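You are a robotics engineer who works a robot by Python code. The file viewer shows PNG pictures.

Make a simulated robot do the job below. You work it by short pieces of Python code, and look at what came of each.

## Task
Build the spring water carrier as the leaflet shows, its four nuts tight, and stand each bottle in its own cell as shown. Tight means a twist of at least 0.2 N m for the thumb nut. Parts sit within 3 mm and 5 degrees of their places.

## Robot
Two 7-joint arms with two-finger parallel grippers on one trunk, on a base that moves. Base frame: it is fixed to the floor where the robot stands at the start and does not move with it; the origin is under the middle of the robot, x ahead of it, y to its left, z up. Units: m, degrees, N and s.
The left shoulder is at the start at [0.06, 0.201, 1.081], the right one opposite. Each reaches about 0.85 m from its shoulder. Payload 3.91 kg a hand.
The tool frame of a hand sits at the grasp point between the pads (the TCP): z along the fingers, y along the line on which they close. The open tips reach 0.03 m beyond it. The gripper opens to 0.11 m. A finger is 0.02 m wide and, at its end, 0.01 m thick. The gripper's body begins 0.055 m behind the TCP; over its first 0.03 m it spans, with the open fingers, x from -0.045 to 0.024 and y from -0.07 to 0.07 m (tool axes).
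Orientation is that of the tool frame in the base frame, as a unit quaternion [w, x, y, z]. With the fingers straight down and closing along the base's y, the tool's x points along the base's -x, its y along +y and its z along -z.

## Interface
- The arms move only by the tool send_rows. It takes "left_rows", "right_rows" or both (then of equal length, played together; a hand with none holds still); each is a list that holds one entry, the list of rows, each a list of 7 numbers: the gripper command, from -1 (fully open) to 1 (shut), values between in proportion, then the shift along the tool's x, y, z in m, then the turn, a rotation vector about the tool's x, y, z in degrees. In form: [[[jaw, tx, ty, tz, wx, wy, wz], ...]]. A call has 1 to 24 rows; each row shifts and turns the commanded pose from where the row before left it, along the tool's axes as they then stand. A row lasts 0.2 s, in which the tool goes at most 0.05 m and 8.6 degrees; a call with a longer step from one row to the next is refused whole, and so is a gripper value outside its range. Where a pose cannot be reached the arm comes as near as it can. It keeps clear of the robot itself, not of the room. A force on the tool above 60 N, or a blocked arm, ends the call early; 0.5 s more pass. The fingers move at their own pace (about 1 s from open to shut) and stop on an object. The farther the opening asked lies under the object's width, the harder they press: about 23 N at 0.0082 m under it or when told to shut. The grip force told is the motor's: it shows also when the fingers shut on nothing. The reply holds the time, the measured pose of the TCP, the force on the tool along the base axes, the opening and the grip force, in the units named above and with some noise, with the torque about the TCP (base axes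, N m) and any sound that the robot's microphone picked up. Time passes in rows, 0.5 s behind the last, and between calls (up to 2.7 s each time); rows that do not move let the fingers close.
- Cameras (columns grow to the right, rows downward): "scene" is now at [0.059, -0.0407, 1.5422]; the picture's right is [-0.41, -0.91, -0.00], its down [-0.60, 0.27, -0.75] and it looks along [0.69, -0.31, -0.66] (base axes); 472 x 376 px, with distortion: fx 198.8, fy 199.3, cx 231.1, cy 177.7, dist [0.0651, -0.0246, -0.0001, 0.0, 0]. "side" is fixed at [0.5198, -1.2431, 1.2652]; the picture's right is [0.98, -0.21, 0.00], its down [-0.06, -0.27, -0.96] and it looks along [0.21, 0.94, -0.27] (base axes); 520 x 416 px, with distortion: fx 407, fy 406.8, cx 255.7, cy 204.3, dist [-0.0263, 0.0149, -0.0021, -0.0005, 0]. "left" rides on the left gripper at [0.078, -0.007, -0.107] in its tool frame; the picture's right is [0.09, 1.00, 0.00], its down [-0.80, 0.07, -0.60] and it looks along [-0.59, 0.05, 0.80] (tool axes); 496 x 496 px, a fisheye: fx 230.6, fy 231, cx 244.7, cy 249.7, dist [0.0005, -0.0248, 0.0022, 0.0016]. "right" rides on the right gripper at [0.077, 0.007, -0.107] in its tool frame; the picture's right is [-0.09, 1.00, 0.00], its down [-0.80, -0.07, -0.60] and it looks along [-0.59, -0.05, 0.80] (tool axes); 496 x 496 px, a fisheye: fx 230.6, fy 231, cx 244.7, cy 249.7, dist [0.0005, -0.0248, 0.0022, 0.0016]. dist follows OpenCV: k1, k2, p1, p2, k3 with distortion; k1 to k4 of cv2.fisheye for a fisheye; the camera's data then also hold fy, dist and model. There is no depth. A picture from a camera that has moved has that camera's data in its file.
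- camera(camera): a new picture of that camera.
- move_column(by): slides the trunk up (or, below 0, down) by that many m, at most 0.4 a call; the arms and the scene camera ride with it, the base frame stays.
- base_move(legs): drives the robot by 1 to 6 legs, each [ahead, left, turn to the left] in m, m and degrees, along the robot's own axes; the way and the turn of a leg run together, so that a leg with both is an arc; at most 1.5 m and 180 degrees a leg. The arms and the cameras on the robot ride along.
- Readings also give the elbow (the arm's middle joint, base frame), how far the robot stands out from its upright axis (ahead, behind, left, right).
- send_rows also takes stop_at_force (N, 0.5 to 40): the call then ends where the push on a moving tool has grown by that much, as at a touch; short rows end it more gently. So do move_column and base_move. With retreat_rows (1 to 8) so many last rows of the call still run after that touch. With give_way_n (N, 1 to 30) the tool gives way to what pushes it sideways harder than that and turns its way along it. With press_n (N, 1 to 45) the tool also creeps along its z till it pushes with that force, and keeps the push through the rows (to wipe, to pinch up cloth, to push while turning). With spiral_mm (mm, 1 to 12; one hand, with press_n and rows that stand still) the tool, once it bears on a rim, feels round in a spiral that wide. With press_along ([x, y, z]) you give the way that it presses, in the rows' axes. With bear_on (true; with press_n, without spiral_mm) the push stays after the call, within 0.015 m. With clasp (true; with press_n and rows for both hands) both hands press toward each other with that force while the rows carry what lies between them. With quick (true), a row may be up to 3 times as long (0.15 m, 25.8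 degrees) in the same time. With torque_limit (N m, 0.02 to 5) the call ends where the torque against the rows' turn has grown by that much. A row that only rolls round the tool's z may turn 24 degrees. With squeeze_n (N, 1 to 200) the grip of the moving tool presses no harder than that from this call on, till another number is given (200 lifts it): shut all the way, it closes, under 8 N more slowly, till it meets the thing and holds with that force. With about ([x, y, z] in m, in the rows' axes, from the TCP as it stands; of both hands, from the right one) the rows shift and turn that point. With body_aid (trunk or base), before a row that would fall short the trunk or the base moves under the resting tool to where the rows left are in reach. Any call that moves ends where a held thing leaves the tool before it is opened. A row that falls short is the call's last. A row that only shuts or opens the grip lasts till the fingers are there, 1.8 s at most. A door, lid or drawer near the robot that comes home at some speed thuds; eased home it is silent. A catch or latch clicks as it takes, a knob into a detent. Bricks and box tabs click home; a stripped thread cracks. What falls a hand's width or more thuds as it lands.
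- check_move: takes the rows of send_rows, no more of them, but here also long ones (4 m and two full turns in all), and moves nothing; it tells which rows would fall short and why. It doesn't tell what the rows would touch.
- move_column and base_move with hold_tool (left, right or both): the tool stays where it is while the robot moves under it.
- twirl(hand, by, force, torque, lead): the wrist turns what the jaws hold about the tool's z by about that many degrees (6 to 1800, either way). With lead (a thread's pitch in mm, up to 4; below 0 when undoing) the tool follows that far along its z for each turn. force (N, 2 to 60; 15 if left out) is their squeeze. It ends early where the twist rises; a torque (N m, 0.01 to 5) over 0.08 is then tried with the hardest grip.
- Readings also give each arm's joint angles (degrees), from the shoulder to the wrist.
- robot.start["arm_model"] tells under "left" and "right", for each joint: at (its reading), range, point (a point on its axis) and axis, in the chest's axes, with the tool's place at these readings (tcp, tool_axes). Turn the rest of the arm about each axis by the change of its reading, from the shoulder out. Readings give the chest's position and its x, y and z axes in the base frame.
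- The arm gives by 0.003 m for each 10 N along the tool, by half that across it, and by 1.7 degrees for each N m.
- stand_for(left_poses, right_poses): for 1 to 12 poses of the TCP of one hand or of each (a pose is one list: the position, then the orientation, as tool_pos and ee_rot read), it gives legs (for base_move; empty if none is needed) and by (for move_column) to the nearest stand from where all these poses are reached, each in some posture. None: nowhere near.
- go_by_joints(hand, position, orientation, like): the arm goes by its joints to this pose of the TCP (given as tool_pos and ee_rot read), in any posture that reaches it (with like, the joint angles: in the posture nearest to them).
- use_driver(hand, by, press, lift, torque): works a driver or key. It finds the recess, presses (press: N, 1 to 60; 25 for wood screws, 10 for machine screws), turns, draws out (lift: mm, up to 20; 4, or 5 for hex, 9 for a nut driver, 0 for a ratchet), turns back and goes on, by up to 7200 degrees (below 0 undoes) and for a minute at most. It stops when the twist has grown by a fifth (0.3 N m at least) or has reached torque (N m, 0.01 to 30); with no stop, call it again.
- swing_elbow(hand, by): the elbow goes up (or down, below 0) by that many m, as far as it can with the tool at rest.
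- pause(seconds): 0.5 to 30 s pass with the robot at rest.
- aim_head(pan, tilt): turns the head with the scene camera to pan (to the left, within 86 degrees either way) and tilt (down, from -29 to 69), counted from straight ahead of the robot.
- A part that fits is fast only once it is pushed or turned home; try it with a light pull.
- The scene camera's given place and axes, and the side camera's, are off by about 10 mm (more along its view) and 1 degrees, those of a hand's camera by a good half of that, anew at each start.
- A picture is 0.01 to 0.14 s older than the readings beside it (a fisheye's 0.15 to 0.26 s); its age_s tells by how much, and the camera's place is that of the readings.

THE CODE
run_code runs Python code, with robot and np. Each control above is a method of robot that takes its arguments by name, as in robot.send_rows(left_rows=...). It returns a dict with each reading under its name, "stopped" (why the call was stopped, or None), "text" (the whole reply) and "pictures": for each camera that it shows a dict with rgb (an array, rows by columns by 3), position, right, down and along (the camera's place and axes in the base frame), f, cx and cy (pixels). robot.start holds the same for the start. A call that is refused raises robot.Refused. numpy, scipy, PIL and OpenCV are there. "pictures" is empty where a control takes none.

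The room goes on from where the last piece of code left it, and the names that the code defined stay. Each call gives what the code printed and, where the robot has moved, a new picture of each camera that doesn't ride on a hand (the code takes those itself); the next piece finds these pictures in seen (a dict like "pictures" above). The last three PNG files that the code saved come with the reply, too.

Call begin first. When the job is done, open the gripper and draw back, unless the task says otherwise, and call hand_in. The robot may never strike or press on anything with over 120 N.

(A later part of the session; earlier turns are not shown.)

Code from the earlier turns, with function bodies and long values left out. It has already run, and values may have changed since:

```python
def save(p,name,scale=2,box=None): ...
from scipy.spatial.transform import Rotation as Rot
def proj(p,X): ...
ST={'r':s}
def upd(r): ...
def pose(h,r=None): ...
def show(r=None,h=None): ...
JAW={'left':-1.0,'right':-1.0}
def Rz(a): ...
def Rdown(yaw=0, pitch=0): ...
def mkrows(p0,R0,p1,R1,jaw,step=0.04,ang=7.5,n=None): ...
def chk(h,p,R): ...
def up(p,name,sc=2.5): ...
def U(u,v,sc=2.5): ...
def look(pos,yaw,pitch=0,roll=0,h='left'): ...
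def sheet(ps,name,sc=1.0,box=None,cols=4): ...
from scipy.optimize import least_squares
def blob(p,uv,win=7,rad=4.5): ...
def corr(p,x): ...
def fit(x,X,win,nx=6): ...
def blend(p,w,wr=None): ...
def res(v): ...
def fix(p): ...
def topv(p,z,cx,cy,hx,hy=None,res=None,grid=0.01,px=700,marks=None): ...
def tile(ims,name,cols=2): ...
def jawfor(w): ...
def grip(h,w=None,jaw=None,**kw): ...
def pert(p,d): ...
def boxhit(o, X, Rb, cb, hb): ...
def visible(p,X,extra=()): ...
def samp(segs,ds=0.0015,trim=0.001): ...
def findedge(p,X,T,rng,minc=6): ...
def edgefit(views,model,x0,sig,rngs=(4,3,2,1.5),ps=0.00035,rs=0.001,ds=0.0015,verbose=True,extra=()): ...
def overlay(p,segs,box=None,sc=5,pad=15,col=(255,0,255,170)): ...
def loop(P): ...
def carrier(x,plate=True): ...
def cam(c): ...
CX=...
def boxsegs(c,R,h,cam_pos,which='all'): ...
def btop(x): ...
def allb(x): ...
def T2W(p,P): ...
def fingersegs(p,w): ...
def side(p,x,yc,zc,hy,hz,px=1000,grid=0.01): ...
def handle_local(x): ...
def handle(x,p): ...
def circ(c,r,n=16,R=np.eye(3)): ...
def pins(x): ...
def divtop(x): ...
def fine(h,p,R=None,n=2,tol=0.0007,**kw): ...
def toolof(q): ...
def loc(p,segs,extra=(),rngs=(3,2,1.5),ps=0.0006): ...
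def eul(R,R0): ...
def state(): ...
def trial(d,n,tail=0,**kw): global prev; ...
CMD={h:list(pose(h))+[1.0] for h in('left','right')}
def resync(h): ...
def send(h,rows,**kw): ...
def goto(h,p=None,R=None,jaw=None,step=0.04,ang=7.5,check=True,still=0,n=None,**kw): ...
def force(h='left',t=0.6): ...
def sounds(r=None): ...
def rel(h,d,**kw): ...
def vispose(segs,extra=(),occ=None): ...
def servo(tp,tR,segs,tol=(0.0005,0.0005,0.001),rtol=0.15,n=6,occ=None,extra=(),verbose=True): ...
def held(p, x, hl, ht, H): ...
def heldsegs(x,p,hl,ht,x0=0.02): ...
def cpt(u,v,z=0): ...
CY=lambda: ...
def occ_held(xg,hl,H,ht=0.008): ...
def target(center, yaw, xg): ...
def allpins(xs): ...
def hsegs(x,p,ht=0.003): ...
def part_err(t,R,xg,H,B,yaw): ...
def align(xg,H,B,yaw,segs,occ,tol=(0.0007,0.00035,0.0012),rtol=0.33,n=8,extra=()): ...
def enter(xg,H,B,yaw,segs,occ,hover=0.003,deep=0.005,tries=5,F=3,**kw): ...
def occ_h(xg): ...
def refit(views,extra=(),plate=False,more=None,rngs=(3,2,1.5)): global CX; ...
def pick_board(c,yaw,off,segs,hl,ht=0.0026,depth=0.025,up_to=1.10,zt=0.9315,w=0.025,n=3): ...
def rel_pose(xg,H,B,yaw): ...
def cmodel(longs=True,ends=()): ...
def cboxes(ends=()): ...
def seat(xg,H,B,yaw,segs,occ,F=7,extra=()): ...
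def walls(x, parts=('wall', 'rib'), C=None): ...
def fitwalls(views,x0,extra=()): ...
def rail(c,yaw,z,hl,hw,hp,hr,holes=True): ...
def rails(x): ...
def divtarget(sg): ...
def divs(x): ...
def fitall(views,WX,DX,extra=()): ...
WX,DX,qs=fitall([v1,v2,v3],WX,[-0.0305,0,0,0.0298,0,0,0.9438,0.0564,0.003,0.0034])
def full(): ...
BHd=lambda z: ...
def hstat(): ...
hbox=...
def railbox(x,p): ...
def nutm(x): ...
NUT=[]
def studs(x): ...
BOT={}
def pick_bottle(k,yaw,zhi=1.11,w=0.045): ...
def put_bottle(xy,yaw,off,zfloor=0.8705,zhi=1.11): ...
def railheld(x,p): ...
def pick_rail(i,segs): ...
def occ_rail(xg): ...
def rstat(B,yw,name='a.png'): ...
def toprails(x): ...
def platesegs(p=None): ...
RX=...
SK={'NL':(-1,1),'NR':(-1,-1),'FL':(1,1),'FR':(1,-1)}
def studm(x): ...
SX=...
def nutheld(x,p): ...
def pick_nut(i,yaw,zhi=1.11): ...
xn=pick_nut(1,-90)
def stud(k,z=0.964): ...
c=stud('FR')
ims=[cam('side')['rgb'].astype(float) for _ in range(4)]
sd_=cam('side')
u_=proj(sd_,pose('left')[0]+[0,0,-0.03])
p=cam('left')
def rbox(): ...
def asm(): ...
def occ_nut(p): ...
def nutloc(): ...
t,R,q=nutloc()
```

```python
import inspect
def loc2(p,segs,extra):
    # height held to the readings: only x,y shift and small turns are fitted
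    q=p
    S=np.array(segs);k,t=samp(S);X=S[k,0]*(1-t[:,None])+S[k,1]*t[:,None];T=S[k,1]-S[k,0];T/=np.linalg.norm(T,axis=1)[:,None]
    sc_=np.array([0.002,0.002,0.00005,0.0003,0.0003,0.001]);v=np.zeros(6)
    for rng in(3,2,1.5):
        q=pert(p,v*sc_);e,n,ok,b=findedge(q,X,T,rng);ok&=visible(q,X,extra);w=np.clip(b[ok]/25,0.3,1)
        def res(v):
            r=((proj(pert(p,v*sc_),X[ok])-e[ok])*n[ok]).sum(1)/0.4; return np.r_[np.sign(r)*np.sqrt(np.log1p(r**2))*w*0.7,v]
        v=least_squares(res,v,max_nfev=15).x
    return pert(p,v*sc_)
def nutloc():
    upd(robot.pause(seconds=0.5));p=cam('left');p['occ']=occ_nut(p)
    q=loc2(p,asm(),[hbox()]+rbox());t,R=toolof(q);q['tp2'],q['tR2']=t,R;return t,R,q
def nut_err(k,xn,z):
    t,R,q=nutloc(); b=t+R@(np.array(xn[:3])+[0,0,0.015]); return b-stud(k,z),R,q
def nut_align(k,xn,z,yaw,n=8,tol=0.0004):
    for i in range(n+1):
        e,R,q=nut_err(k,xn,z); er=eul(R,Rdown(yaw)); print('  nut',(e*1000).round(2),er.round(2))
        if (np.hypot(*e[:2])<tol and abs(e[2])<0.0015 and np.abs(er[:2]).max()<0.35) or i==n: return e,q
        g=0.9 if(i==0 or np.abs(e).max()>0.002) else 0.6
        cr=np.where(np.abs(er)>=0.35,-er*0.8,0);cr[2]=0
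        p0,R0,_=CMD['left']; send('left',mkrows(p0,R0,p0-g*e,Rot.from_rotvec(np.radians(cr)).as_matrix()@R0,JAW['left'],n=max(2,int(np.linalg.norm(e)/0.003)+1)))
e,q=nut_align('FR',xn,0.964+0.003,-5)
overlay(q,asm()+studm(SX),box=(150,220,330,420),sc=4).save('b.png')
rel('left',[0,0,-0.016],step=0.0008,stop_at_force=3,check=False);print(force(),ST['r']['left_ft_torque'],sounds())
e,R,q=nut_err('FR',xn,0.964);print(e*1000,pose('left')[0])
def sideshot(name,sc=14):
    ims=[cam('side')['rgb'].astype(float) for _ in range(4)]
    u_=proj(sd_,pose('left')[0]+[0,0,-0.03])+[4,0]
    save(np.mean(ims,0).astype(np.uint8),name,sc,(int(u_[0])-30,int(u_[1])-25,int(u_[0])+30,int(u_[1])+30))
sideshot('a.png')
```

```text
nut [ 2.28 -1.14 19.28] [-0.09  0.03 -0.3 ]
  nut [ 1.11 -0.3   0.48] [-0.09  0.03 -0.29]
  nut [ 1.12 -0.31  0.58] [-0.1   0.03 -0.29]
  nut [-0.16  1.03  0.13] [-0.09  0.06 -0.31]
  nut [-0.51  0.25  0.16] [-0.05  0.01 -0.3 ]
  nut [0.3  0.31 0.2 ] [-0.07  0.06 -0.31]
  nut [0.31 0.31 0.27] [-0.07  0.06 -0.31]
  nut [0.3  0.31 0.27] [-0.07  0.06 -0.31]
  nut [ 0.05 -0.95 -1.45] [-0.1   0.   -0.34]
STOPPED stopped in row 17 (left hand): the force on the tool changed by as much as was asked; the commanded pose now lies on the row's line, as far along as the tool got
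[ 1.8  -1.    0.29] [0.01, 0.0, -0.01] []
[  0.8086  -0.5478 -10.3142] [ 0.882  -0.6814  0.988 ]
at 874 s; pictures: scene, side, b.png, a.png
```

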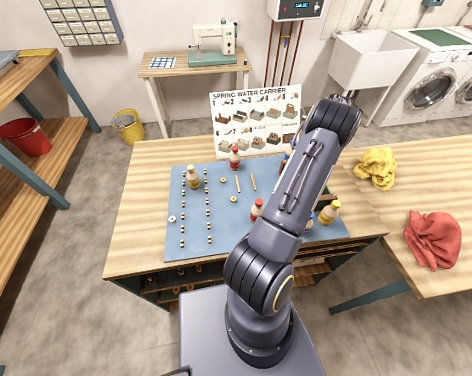

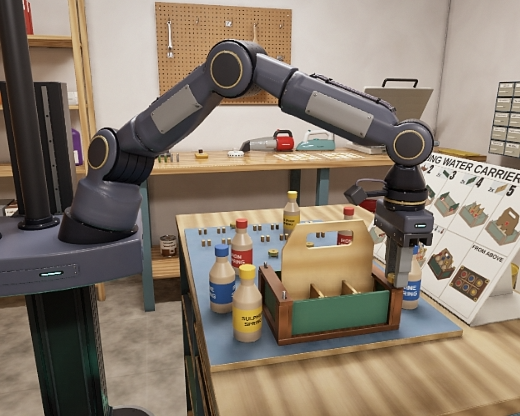

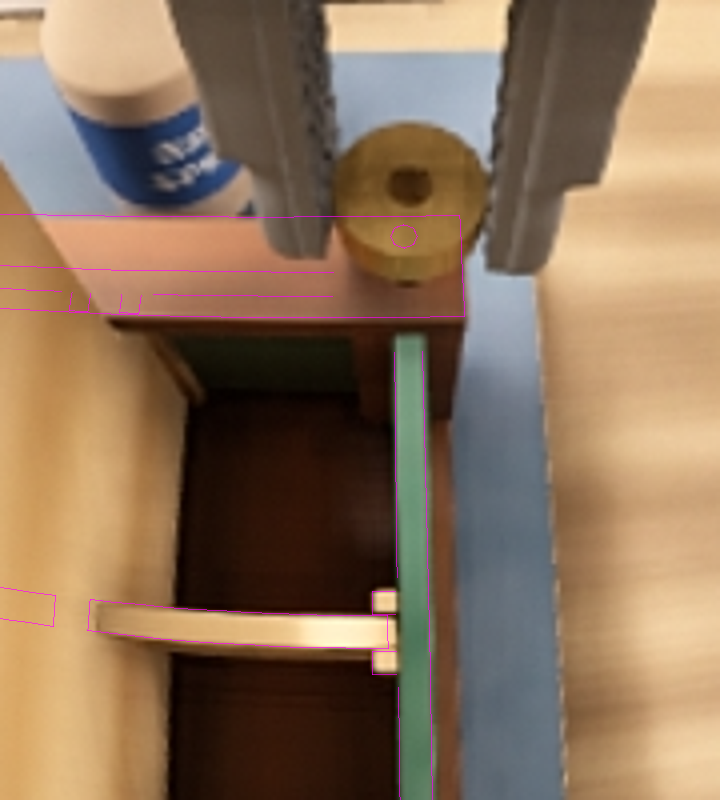

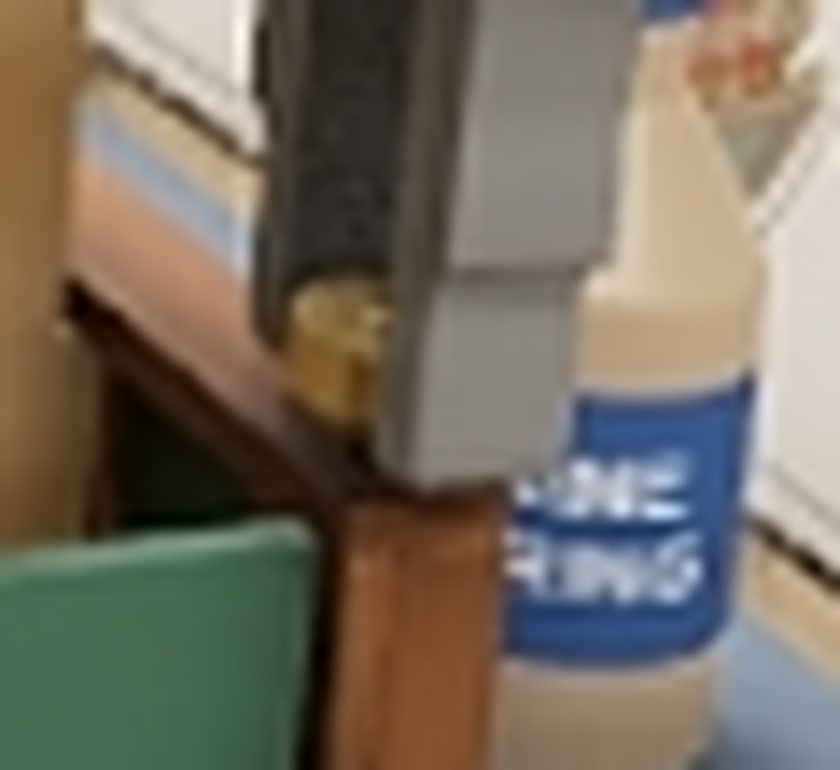

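```python
rel('left',[0.0003,-0.0002,-0.006],step=0.0006,stop_at_force=5,check=False);print(force(),ST['r']['left_ft_torque'],sounds(),pose('left')[0])
e,R,q=nut_err('FR',xn,0.964);print(e*1000)
r=send('left',[[1.0,0,0,0,0,0,0]]*3,press_n=4);print(r['text'])
```

```text
STOPPED stopped in row 7 (left hand): the force on the tool changed by as much as was asked; the commanded pose now lies on the row's line, as far along as the tool got
[0.5  1.16 0.51] [-0.02, -0.01, 0.01] [] [ 0.882  -0.6815  0.988 ]
[  0.802   -0.6437 -10.3135]
time: 878.0
left_tool_pos: [0.8819, -0.6816, 0.988]
left_ee_rot: [0.0, 0.047, 0.999, 0.002]
left_ft_force: [0.9, 3.2, 4.4]
left_mean force: [0.67, 2.86, 2.66]
left_ft_torque: [0.02, 0.03, -0.04]
left_gripper_width: 0.0248
left_finger_force: 22.9
left_joint angles: [36.4, 45.7, -22.9, 51.5, 3.7, 69.3, 30.5]
left_elbow: [0.6454, -0.5102, 1.3057]
right_tool_pos: [-0.181, -0.6024, 1.202]
right_ee_rot: [-0.001, 0.69, 0.724, 0.0]
right_ft_force: [-0.1, -0.9, -0.1]
right_mean force: [0.0, 0.06, -0.06]
right_ft_torque: [0.0, 0.03, -0.05]
right_gripper_width: 0.1099
right_finger_force: 0.0
right_joint angles: [27.3, -7.6, 3.9, 98.4, -18.0, 81.4, -21.9]
right_elbow: [-0.0797, -0.3101, 1.4543]
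left joints allow a turn about the tool's z of: [220.0, -160.0]
trunk travel left (down, up): [-0.577, 0.013]
robot x, y, heading: [0.2134, -0.2777, -87.0]
stands out: [0.496, 0.287, 0.698, 0.482]
chest position: [0.2159, -0.2779, 1.1328]
chest axes: [[0.0487, -0.9988, -0.0008], [0.9988, 0.0487, -0.0004], [0.0005, -0.0008, 1.0]]
head pan, tilt: [80.1, 49.9]
at 878 s; pictures: scene, side
```

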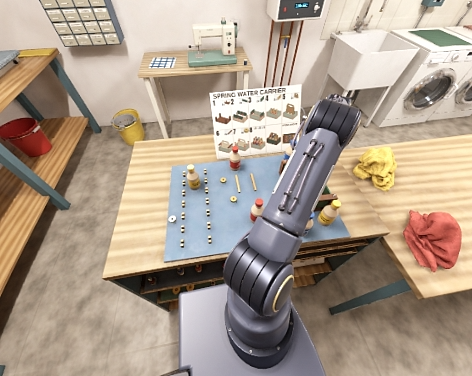

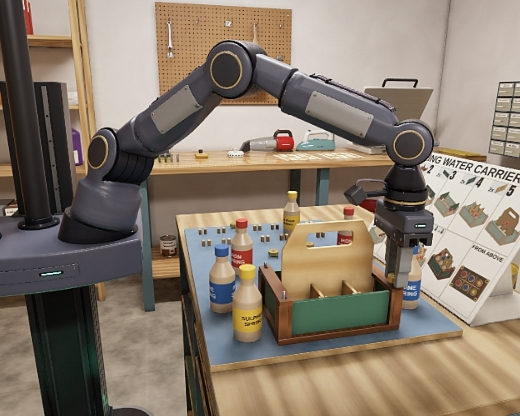

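```python
def brief(r=None):
    r=r or ST['r'];p,R=pose('left',r)
    print('p',p,'yaw',round(np.degrees(np.arctan2(-R[0,1],R[1,1])),1),'tilt',R[:2,2].round(3),'F',r['left_ft_force'],'T',r['left_ft_torque'],'w',r['left_gripper_width'],r['stopped'] or '',[l for l in sounds(r) if not l.startswith('left joints') and l!=r['stopped']])
r=send('left',[[1.0,0,0,0,0,0,15]]*7,press_n=4,torque_limit=0.15);brief()
t,R,q=nutloc();print(t,t-stud('FR'))
overlay(q,asm()+studm(SX),box=(150,220,400,460),sc=4).save('b.png');sideshot('a.png')
```

```text
p [ 0.8805 -0.6812  0.9887] yaw -110.5 tilt [ 0.001 -0.002] F [-2.2, 1.9, 1.0] T [0.02, -0.01, 0.03] w 0.0248  []
[ 0.8817 -0.6809  0.9886] [-0.0001 -0.0012  0.0246]
at 880 s; pictures: scene, side, b.png, a.png
```

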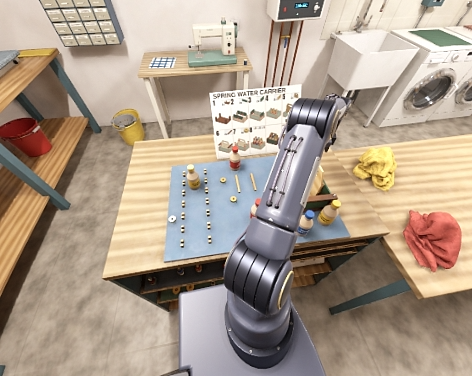

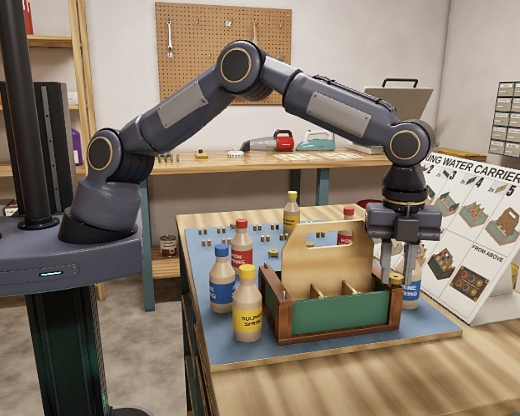

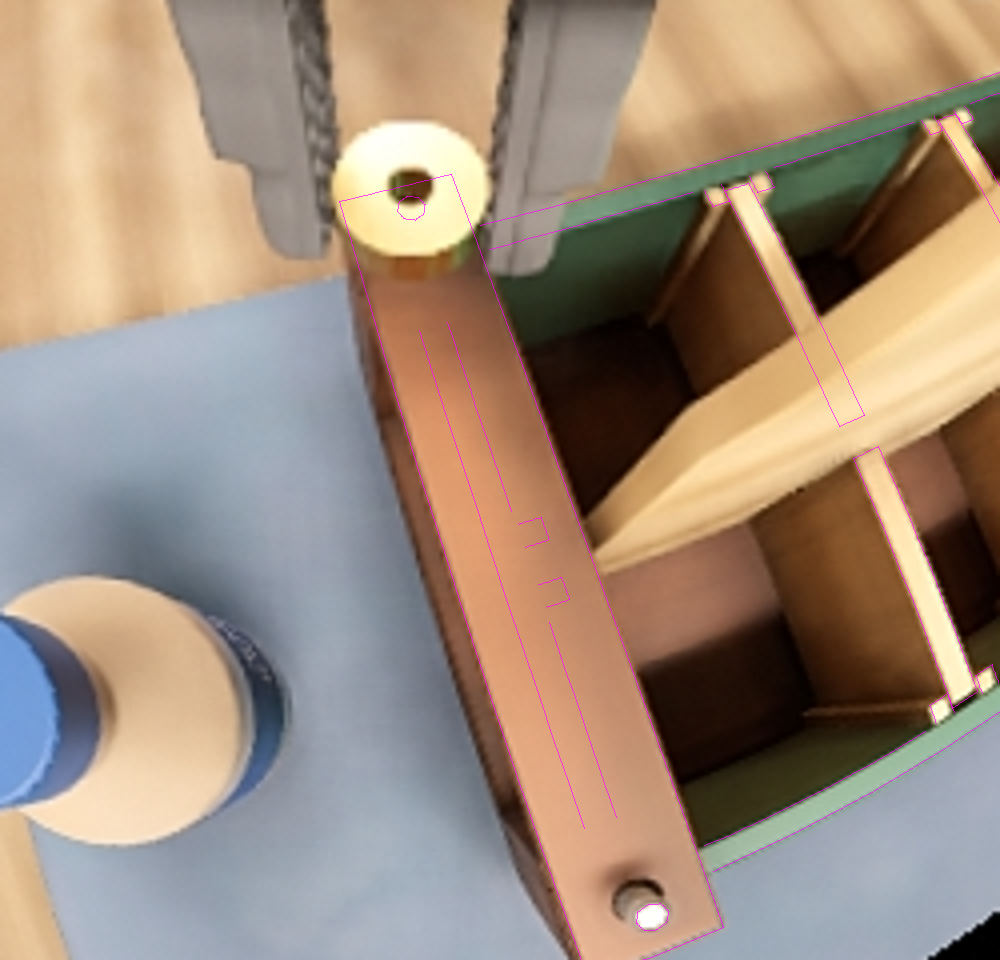

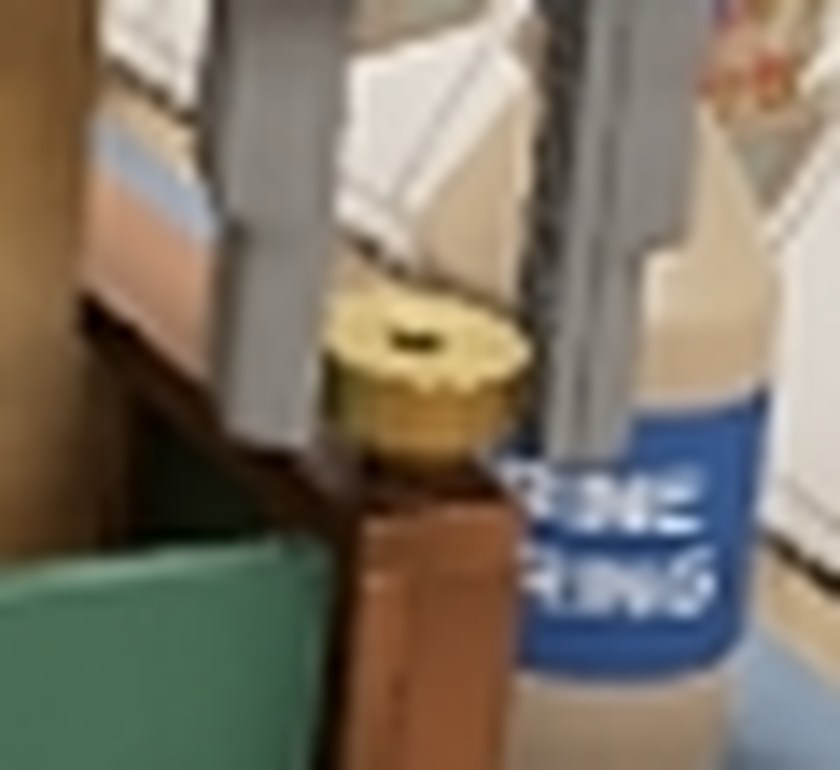

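```python
def yawnow():
    R=pose('left')[1]; return np.degrees(np.arctan2(-R[0,1],R[1,1]))
def wrap(a): return (a+180)%360-180
def roll(deg,step,**kw):
    n=max(1,int(np.ceil(abs(deg)/step))); return send('left',[[JAW['left'],0,0,0,0,0,deg/n]]*n,**kw)
def back(y0):
    grip('left',0.036); d=wrap(yawnow()-y0); r=roll(d,20,stop_at_force=None) if False else roll(d,20)
    return r
def stroke(y0,span,sq=10,tl=0.1,step=12,pn=3):
    back(y0); grip('left',jaw=1.0,squeeze_n=sq)
    r=roll(span,step,press_n=pn,torque_limit=tl); brief(); return r
for i in range(4):
    r=stroke(-5,105)
    if r['stopped']: break
sideshot('a.png')
```

```text
p [ 0.8822 -0.6807  0.9868] yaw -110.2 tilt [0.005 0.003] F [1.6, -0.5, 2.0] T [-0.03, 0.01, -0.01] w 0.0247  []
p [ 0.882  -0.6811  0.9855] yaw -110.0 tilt [0.007 0.005] F [1.0, -1.3, 2.2] T [-0.02, 0.01, 0.0] w 0.0238  []
p [ 0.8815 -0.6815  0.9834] yaw -110.1 tilt [0.003 0.007] F [3.4, 2.1, 2.5] T [0.03, -0.04, 0.03] w 0.0253  []
p [ 0.8844 -0.6814  0.9829] yaw -26.7 tilt [ 0.003 -0.007] F [3.5, 1.4, 0.6] T [0.09, 0.02, -0.02] w 0.0073 stopped in row 3 (left hand): the held thing left the tool; the commanded pose is now the measured one []
at 904 s; pictures: scene, side, a.png
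```

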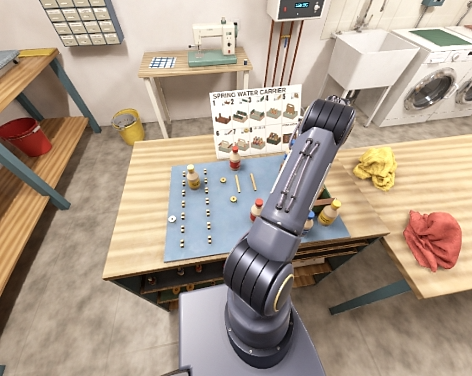

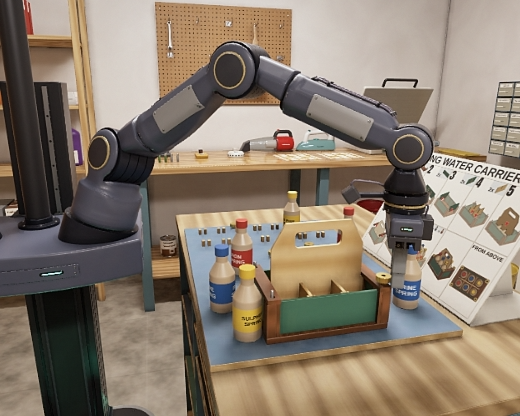

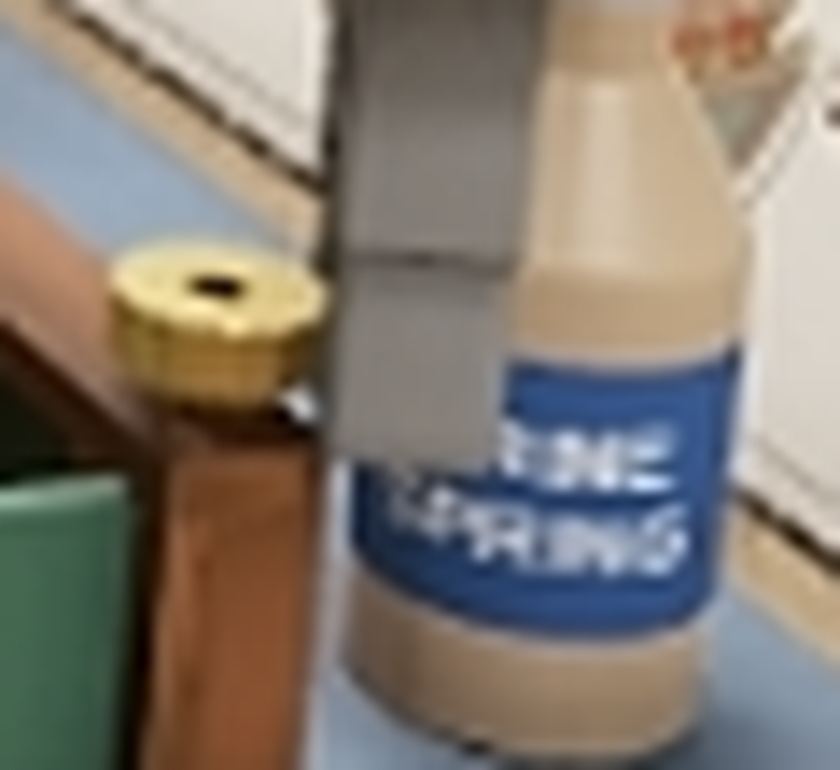

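```python
JAW['left']=jawfor(0.008)
rel('left',[0.001,0,0.02],step=0.003,stop_at_force=5,check=False);print(force())
rel('left',[0,0,0.105],step=0.012,stop_at_force=5,check=False)
grip('left',0.05)
v1=look([0.82,-0.66,1.11],-90);v2=look([0.72,-0.63,1.11],-90);v3=look([0.74,-0.62,1.11],0)
tile([topv(v,0.9523,0.76,-0.62,0.16,0.11,grid=0.02,px=750) for v in(v1,v2,v3)],'a.png',3)
save(cam('side'),'b.png',6,(195,200,435,355))
```

```text
[ 0.07 -0.15  0.2 ]
329 [ 0.8181 -0.6609  1.1101] 0.4 [34.4, 26.0, -9.6, 64.3, -10.4, 76.6, -44.0]
330 [ 0.7218 -0.6299  1.1103] 0.2 [25.8, 12.4, -8.8, 88.8, -15.5, 68.1, -32.6]
331 [ 0.7382 -0.6205  1.1101] 0.4 [19.0, 13.2, -20.7, 87.4, -11.8, 68.1, 51.7]
at 920 s; pictures: scene, side, a.png, b.png
```

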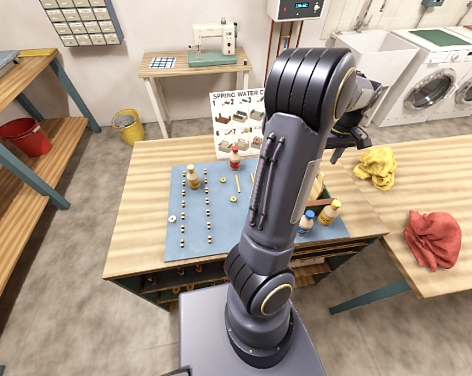

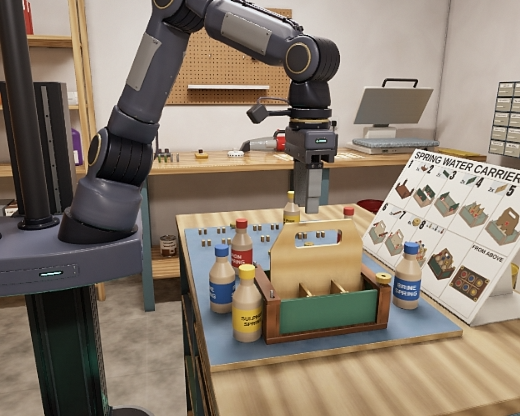

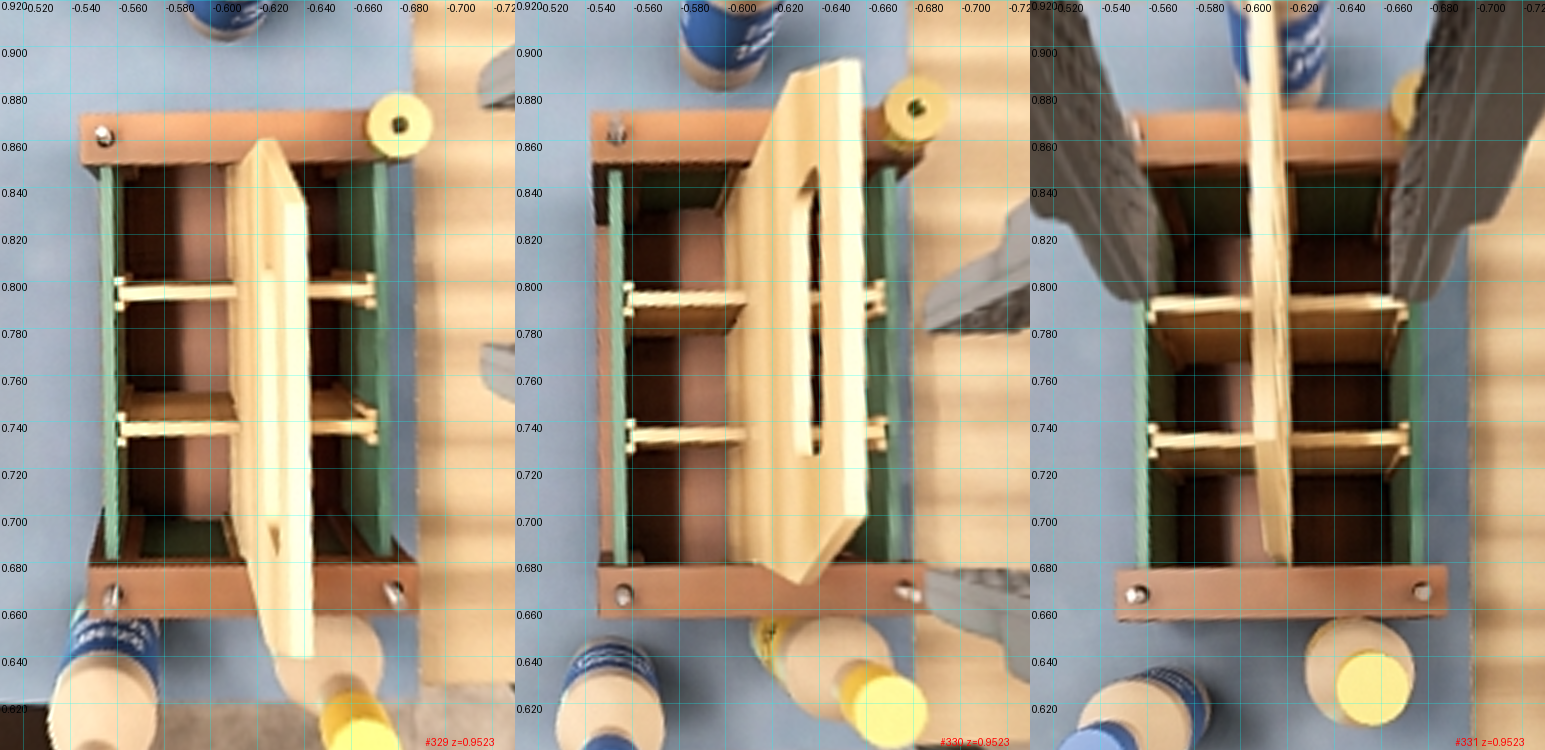

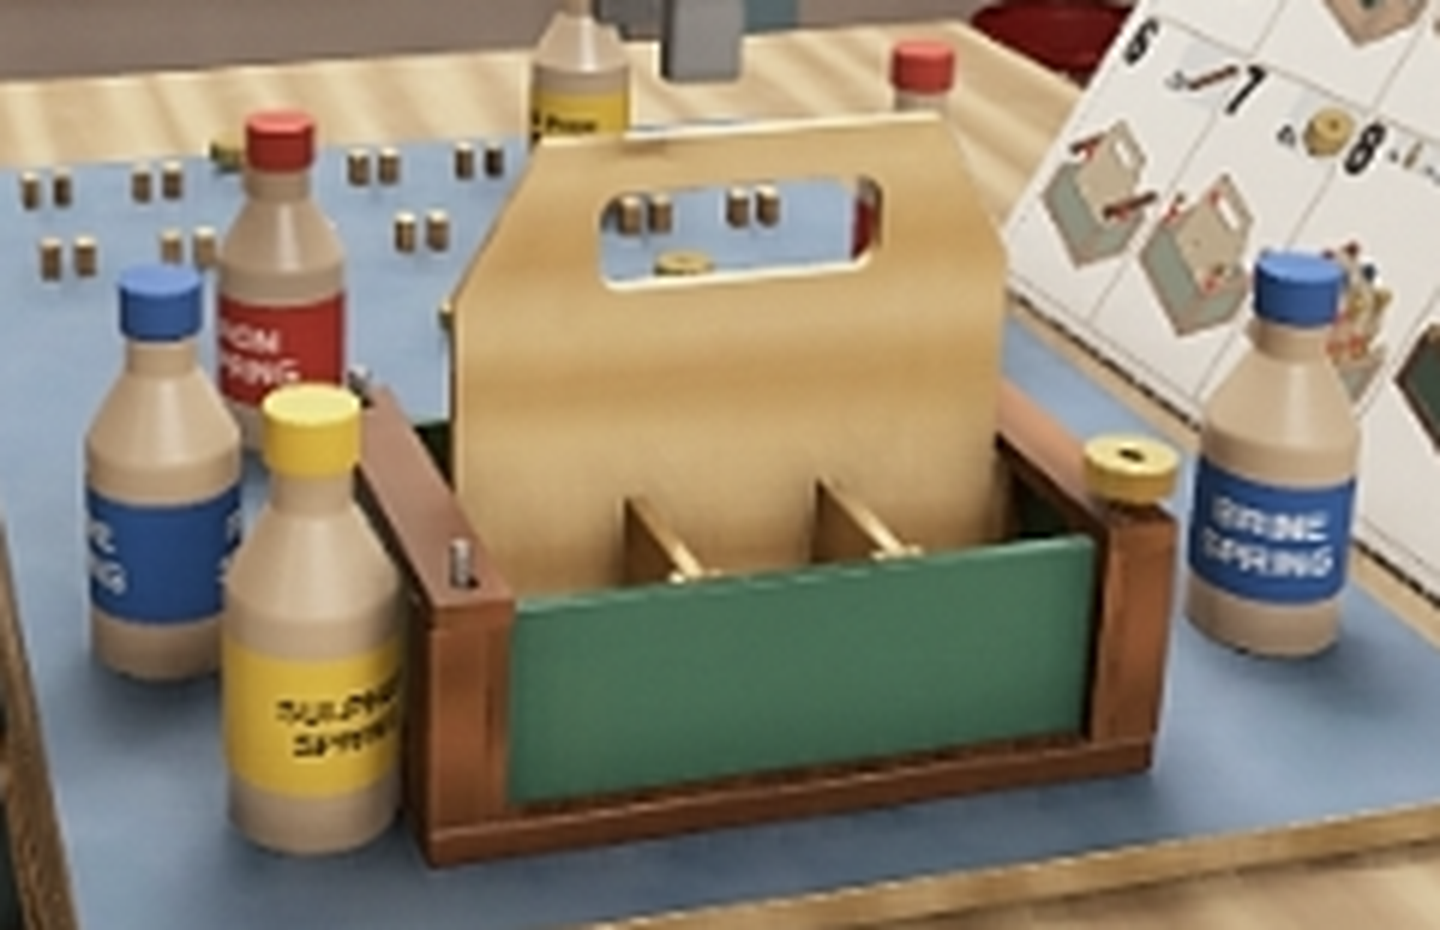

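```python
def refit2(views,guess=None,rngs=(4,3,2,1.5)):
    global CX
    old=CX.copy()
    if guess is not None: CX[:3]=guess
    C0=CX.copy()
    def m(x):
        global CX
        sv=CX; CX=sv.copy(); CX[:3]=x; S=toprails(RX)+divs(DX)+walls(WX)[:36]; CX=sv; return S
    x,qs,dv=edgefit(views,m,C0[:3],[.002,.002,.01],rngs=rngs,extra=[hbox()]+rbox(),verbose=False)
    CX[:3]=x; print('carrier',x,'moved',((x-old[:3])*[1000,1000,57.3]).round(2)); return qs
qs=refit2([v1,v2,v3],[0.7637,-0.6145,0.016])
c=stud('FR')
xN,q2,_=edgefit([v1,v2,v3],lambda x:circ(x,0.013,24)+circ(x,0.0034,8)+toprails(RX)+divs(DX),[c[0],c[1],0.968],[.001,.001,.002],extra=[hbox()],rngs=(3,2,1.5));print(xN-c)
tile([overlay(q,asm()+circ(xN,0.013),sc=3) for q in q2],'a.png',2)
```

```text
carrier [ 0.7649 -0.6151  0.0133] moved [-18.15   6.08   0.16]
x [0.86393, -0.67374, 0.96851]
sd [0.00024, 0.00029, 0.00063] n [361, 296, 263] med 0.31
[ 0.0002 -0.0004  0.0045]
at 920 s; pictures: a.png
```

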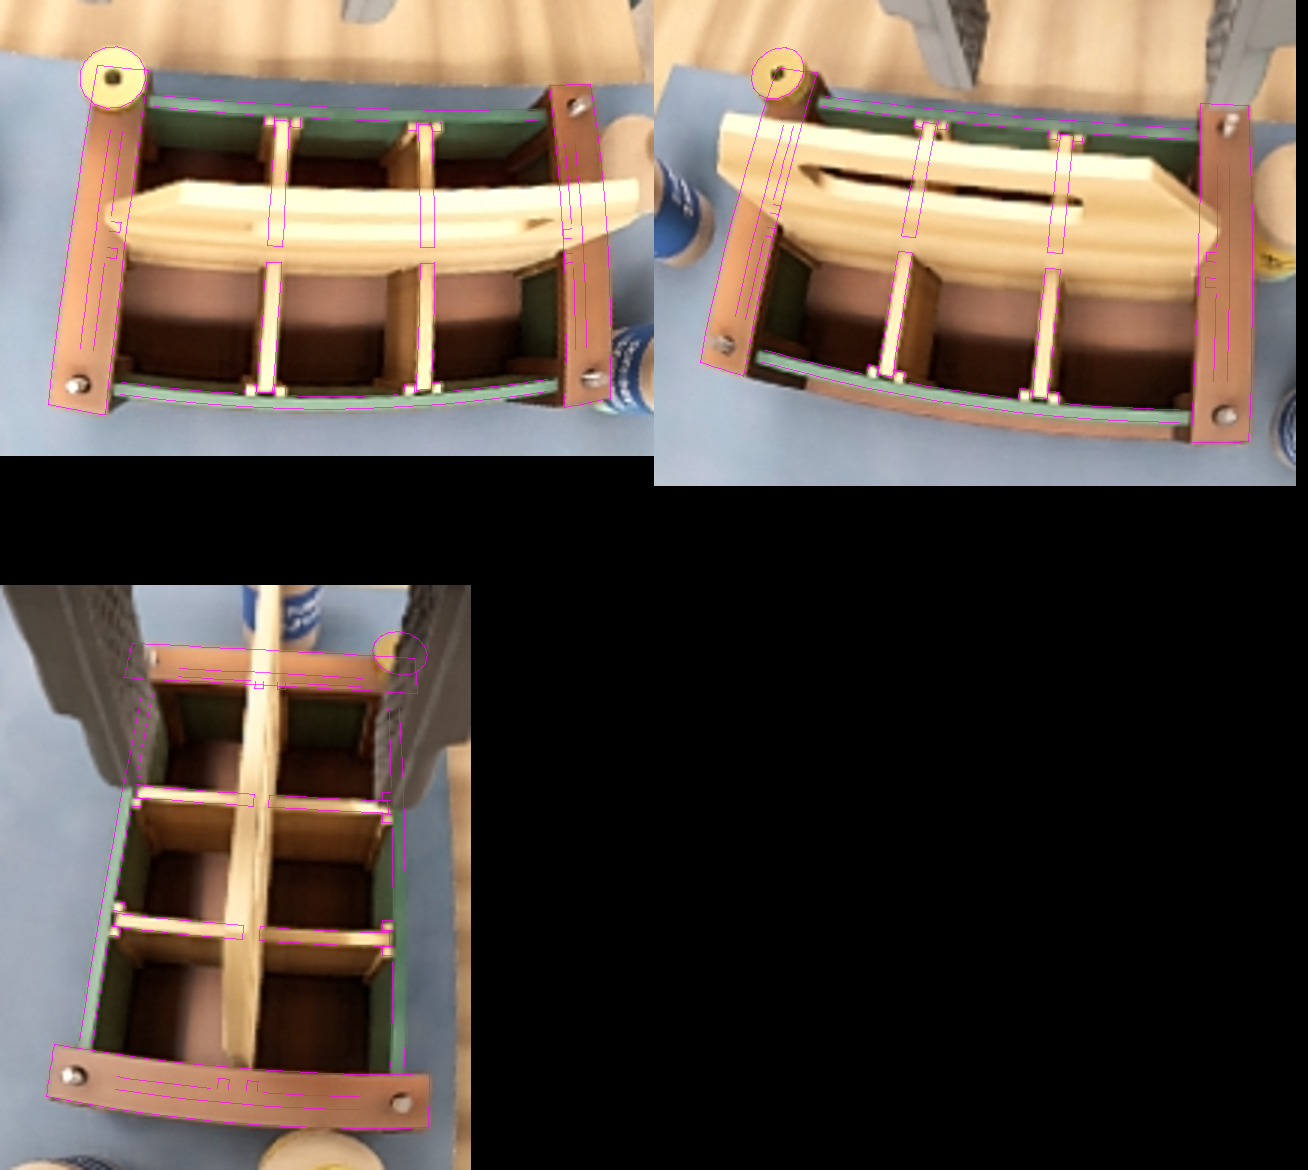

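```python
vb=look([0.66,-0.62,1.11],-90)
for k in('yel1','blue1'):
    x_,q_,_=edgefit([v2,v3,vb],lambda x:circ([x[0],x[1],0.9954],0.013,24),BOT[k][:2],[.002,.002],rngs=(5,3,2,1.5),verbose=False);print(k,x_,(x_-BOT[k][:2])*1000);BOT[k][:2]=x_
print(chk('left',[*BOT['yel1'][:2],1.0074],Rdown(-90)))
```

```text
333 [ 0.6578 -0.6213  1.1109] 0.2 [17.5, 6.5, -9.1, 99.6, -18.6, 65.8, -22.7]
yel1 [ 0.632  -0.6514] [-1.0984 -0.0968]
blue1 [ 0.6052 -0.5504] [-0.8438 -0.1738]
every row is in reach
at 924 s; pictures: scene, side
```

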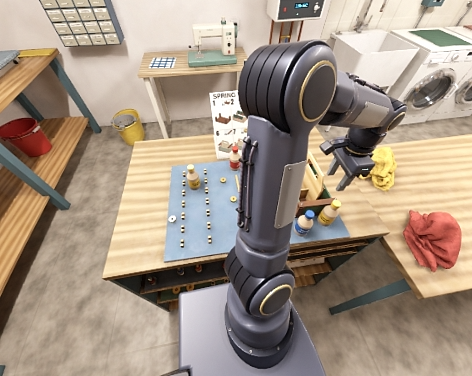

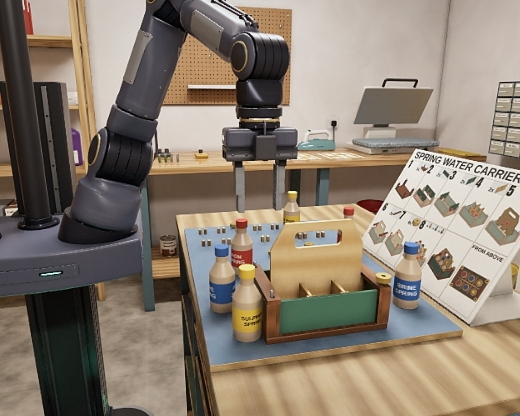

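```python
off=pick_bottle('yel1',0)
if off is not None:
    rel('left',[-0.006,0,0.01],step=0.004,check=False)
    p0=CMD['left'][0];goto('left',[p0[0],p0[1],1.20],step=0.02,check=False)
    put_bottle((0.765,-0.455),0,off,zhi=1.20);BOT['yel1']=np.array([0.765,-0.455,0.9954])
    off=pick_bottle('blue1',-45)
if off is not None:
    p0=CMD['left'][0];goto('left',[p0[0],p0[1],1.155],step=0.02,check=False)
    goto('left',[0.68,-0.38,1.155],Rdown(-70),step=0.03,check=False)
    put_bottle((0.64,-0.1695),-90,off,zhi=1.155);BOT['blue1']=np.array([0.64,-0.1695,0.9954])
    p=cam('left');overlay(p,circ(BOT['blue1'],0.013),sc=3,pad=70).save('a.png');show(h='left');print(ST['r']['left_elbow'])
```

```text
cap [ 0.6327 -0.6511] [0.7051 0.2935]
  servo [-1.6  -1.7   1.25] [0.21 0.03 0.23]
  servo [ 0.79  0.66 -0.31] [-0.37  0.1  -0.21]
grip 0.0253 [-0.28  0.1   0.43] off [ 0.1724 -0.8224 10.968 ]
weight [ 0.03 -0.03 -2.21]
STOPPED stopped in row 8 (left hand): the force on the tool changed by as much as was asked; the commanded pose now lies on the row's line, as far along as the tool got
[ 0.04  0.12 -1.38] [ 0.     -0.0007 -0.0003]
cap [ 0.6057 -0.5506] [ 0.5621 -0.2661]
  servo [-0.98  2.06  0.26] [ 0.04 -0.23 -0.05]
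  servo [-0.77 -0.89 -0.6 ] [-0.01 -0.25 -0.09]
grip 0.0252 [ 0.61 -0.3   1.49] off [ 0.4289  0.2311 12.2905]
weight [ 0.11 -0.38 -2.36]
STOPPED stopped in row 7 (left hand): the force on the tool changed by as much as was asked; the commanded pose now lies on the row's line, as far along as the tool got
[ 0.   -0.25 -2.39] [-0.0009 -0.0001  0.0001]
resync [ 3.9  0.4 -2.6] [0. 0. 0.]
left p [ 0.6427 -0.1695  1.0652] z [ 0.001 -0.007 -1.   ] yaw -90.2 F [0.5, 0.7, 0.2] T [-0.03, 0.01, 0.01] w 0.0453 gf 0.0 q [20.0, -64.2, -53.6, 124.2, -56.6, 83.3, -66.3]
[0.3573, -0.0436, 1.3065]
at 981 s; pictures: scene, side, c.png, a.png
```

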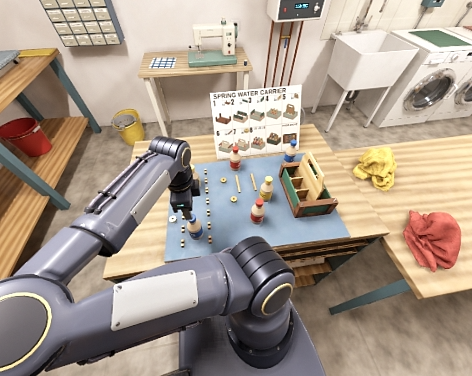

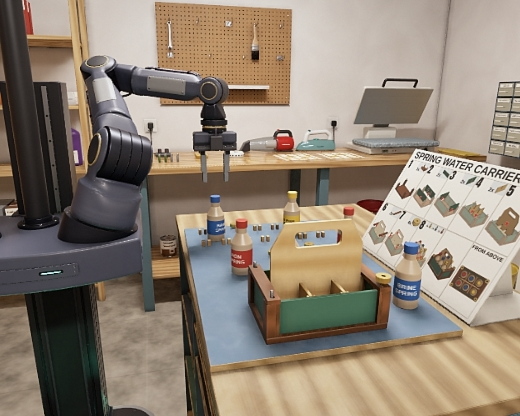

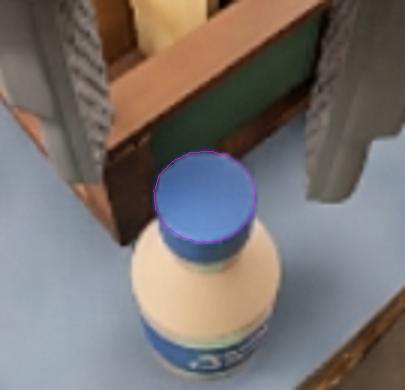

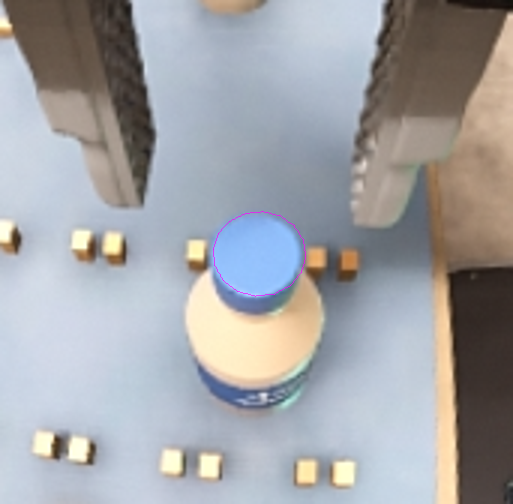

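```python
def nut_seen(c,zt,name=None,rngs=(5,3,2,1.5)):
    upd(robot.pause(seconds=0.5));p=cam('left')
    x_,q_,_=edgefit([p],lambda x:circ([x[0],x[1],zt],0.013,24)+circ([x[0],x[1],zt],0.0034,8),c[:2],[.003,.003],rngs=rngs,ps=1e-6,rs=1e-6,verbose=False)
    if name: overlay(p,circ([*x_,zt],0.013),sc=5,pad=50).save(name)
    return np.array([*x_,zt]),p
def centre(c,zt,tol=0.0007,n=4,dz=0.0212,name=None):
    for i in range(n+1):
        c,p=nut_seen(c,zt,name); Rv=p['tR2']; e=(p['tp2']+Rv@np.array([0,0,dz]))-c
        if (np.hypot(*e[:2])<tol and abs(e[2])<0.0011) or i==n: break
        tilt=np.degrees(np.cross(Rv[:,2],[0,0,-1])); cr=np.where(np.abs(tilt)>0.35,tilt*0.8,0)
        p0,R0,_=CMD['left']; send('left',mkrows(p0,R0,p0-e*(0.9 if np.abs(e).max()>0.0015 else 0.7),Rot.from_rotvec(np.radians(cr)).as_matrix()@R0,JAW['left'],n=max(2,int(np.linalg.norm(e)/0.003)+1)))
    print('  centre',c[:2],(e*1000).round(1)); return c,e
def over_nut(k,y0,zt):
    c=stud(k,zt);grip('left',0.04)
    p0=CMD['left'][0]
    if p0[2]<1.105: goto('left',[p0[0],p0[1],1.11],step=0.02,check=False)
    goto('left',[c[0],c[1],1.11],Rdown(y0),step=0.03,check=False)
    goto('left',c+[0,0,0.05],Rdown(y0),step=0.01,stop_at_force=3,check=False)
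    if ST['r']['stopped']: return None
    c,e=centre(c,zt,tol=0.0012,n=2,dz=0.05)
    rel('left',[0,0,-0.0288]-e,step=0.004,stop_at_force=3,check=False)
    if ST['r']['stopped']: return None
    return c
def stroke(c,zt,y0,span,sq=10,tl=0.1,step=12):
    grip('left',0.038); d=wrap(yawnow()-y0)
    if abs(d)>2: roll(d,20)
    c,e=centre(c,zt,name='c.png')
    if np.linalg.norm(e)>0.0025: print('not centred'); return c,None
    grip('left',jaw=1.0,squeeze_n=sq)
    r=roll(span,step,torque_limit=tl); brief(); return c,r
goto('left',[0.66,-0.25,1.12],step=0.02,check=False)
upd(robot.swing_elbow(hand='left',by=0.15));resync('left')
c=over_nut('FR',-5,0.9683)
for i in range(3):
    c,r=stroke(c,0.9683,-5,105)
    if r is None or r['stopped']: break
sideshot('a.png')
```

```text
centre [ 0.864  -0.6741] [ 0.6  0.7 -0.8]
  centre [ 0.8645 -0.6742] [-0.  -0.2  0.7]
p [ 0.8625 -0.674   0.9892] yaw -110.0 tilt [-0.002  0.003] F [-1.1, 1.9, 0.3] T [0.07, -0.01, 0.01] w 0.0249  []
  centre [ 0.8628 -0.6738] [ 0.  -0.5 -0.5]
p [ 0.8627 -0.674   0.9891] yaw -110.2 tilt [-0.006  0.005] F [1.8, -1.3, 0.1] T [0.01, -0.03, -0.02] w 0.0236  []
  centre [ 0.8634 -0.6739] [ 0.2 -0.4 -0. ]
p [ 0.8638 -0.6739  0.9896] yaw -110.2 tilt [-0.003  0.   ] F [-0.3, -0.6, 0.3] T [-0.03, -0.02, -0.05] w 0.025  []
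at 1024 s; pictures: scene, side, c.png, a.png
```

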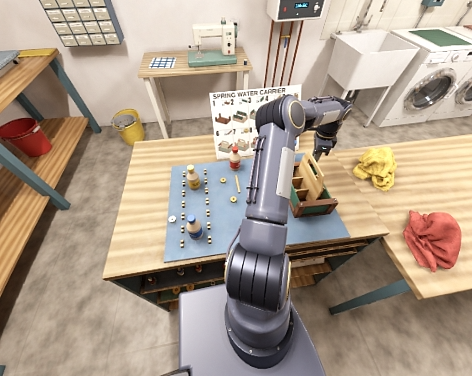

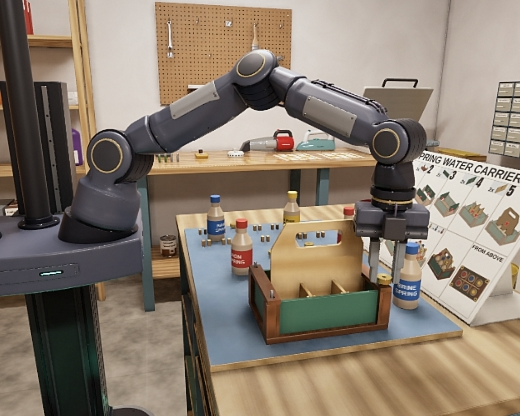

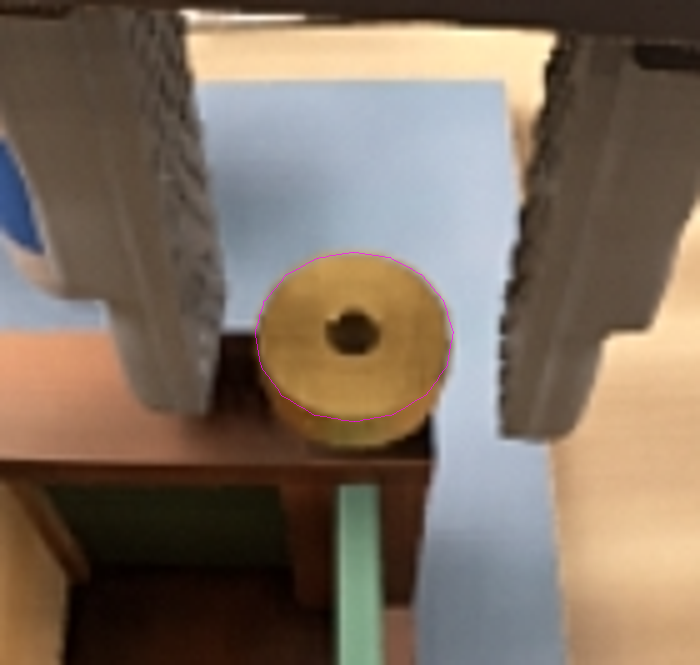

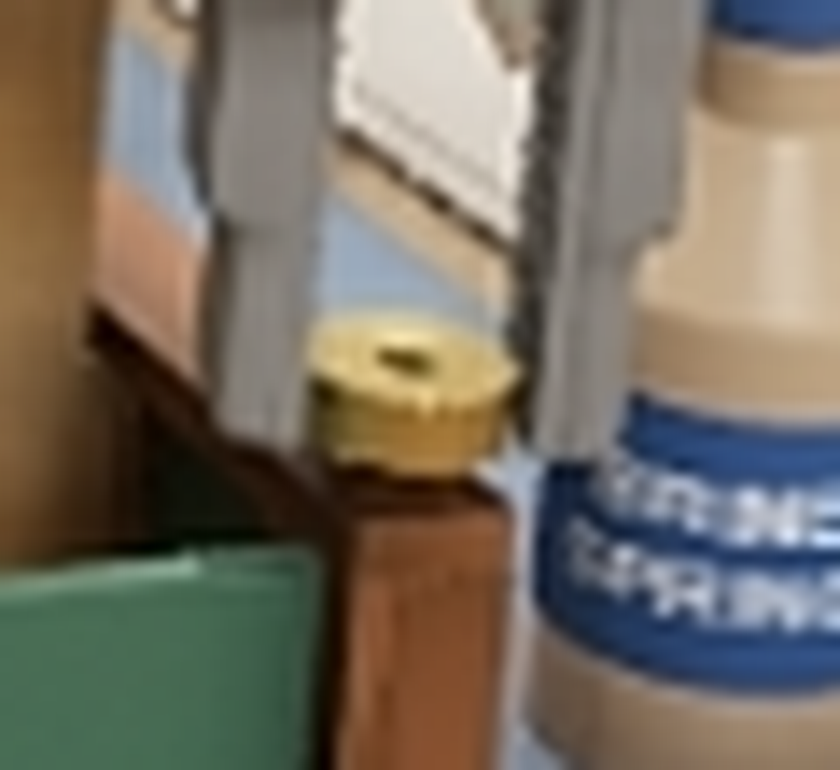

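```python
def stroke(c,zt,y0,span,sq=10,tl=0.1,step=12):
    grip('left',0.038); d=wrap(yawnow()-y0)
    if abs(d)>2: roll(d,20)
    c,e=centre(c,zt,name='c.png',dz=max(0.0205,0.9868-zt))
    if np.linalg.norm(e)>0.0025: print('not centred'); return c,None
    grip('left',jaw=1.0,squeeze_n=sq)
    r=roll(span,step,torque_limit=tl); brief(); return c,r
zt=0.9668
for i in range(6):
    c,r=stroke(c,zt,-5,105); zt-=0.0003
    if r is None or r['stopped']: break
sideshot('a.png')
```

```text
centre [ 0.8638 -0.675 ] [ 0.7 -0.1  0.3]
p [ 0.8634 -0.6777  0.9881] yaw -110.1 tilt [-0.005  0.004] F [-2.8, -0.9, 0.5] T [-0.05, 0.01, 0.04] w 0.0253  []
  centre [ 0.8658 -0.6759] [0.3 0.1 0.5]
p [ 0.8632 -0.6751  0.9866] yaw -110.0 tilt [-0.004 -0.001] F [-3.7, -0.1, 0.4] T [-0.07, -0.03, 0.04] w 0.0237  []
  centre [ 0.8657 -0.6743] [-0.9  0.1  1. ]
p [ 0.8653 -0.6742  0.9881] yaw -110.0 tilt [-0.001  0.002] F [-0.9, 1.0, 0.4] T [0.04, 0.03, 0.03] w 0.025  []
  centre [ 0.865  -0.6742] [ 0.5  0.2 -0.5]
p [ 0.8648 -0.6731  0.9873] yaw -110.2 tilt [-0.006  0.005] F [-1.9, -0.9, 0.1] T [-0.07, 0.02, 0.04] w 0.0253  []
  centre [ 0.8651 -0.6741] [ 0.2  0.4 -0.2]
p [ 0.8653 -0.6737  0.9864] yaw -109.8 tilt [-0.003  0.005] F [2.7, 1.3, 1.6] T [-0.01, -0.07, 0.05] w 0.0234  []
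  centre [ 0.866  -0.6733] [-0.1  0.6  0.1]
p [ 0.8656 -0.673   0.9866] yaw -110.4 tilt [-0.004 -0.001] F [-2.1, -1.3, 0.2] T [-0.01, -0.03, 0.07] w 0.0237  []
at 1079 s; pictures: scene, side, c.png, a.png
```

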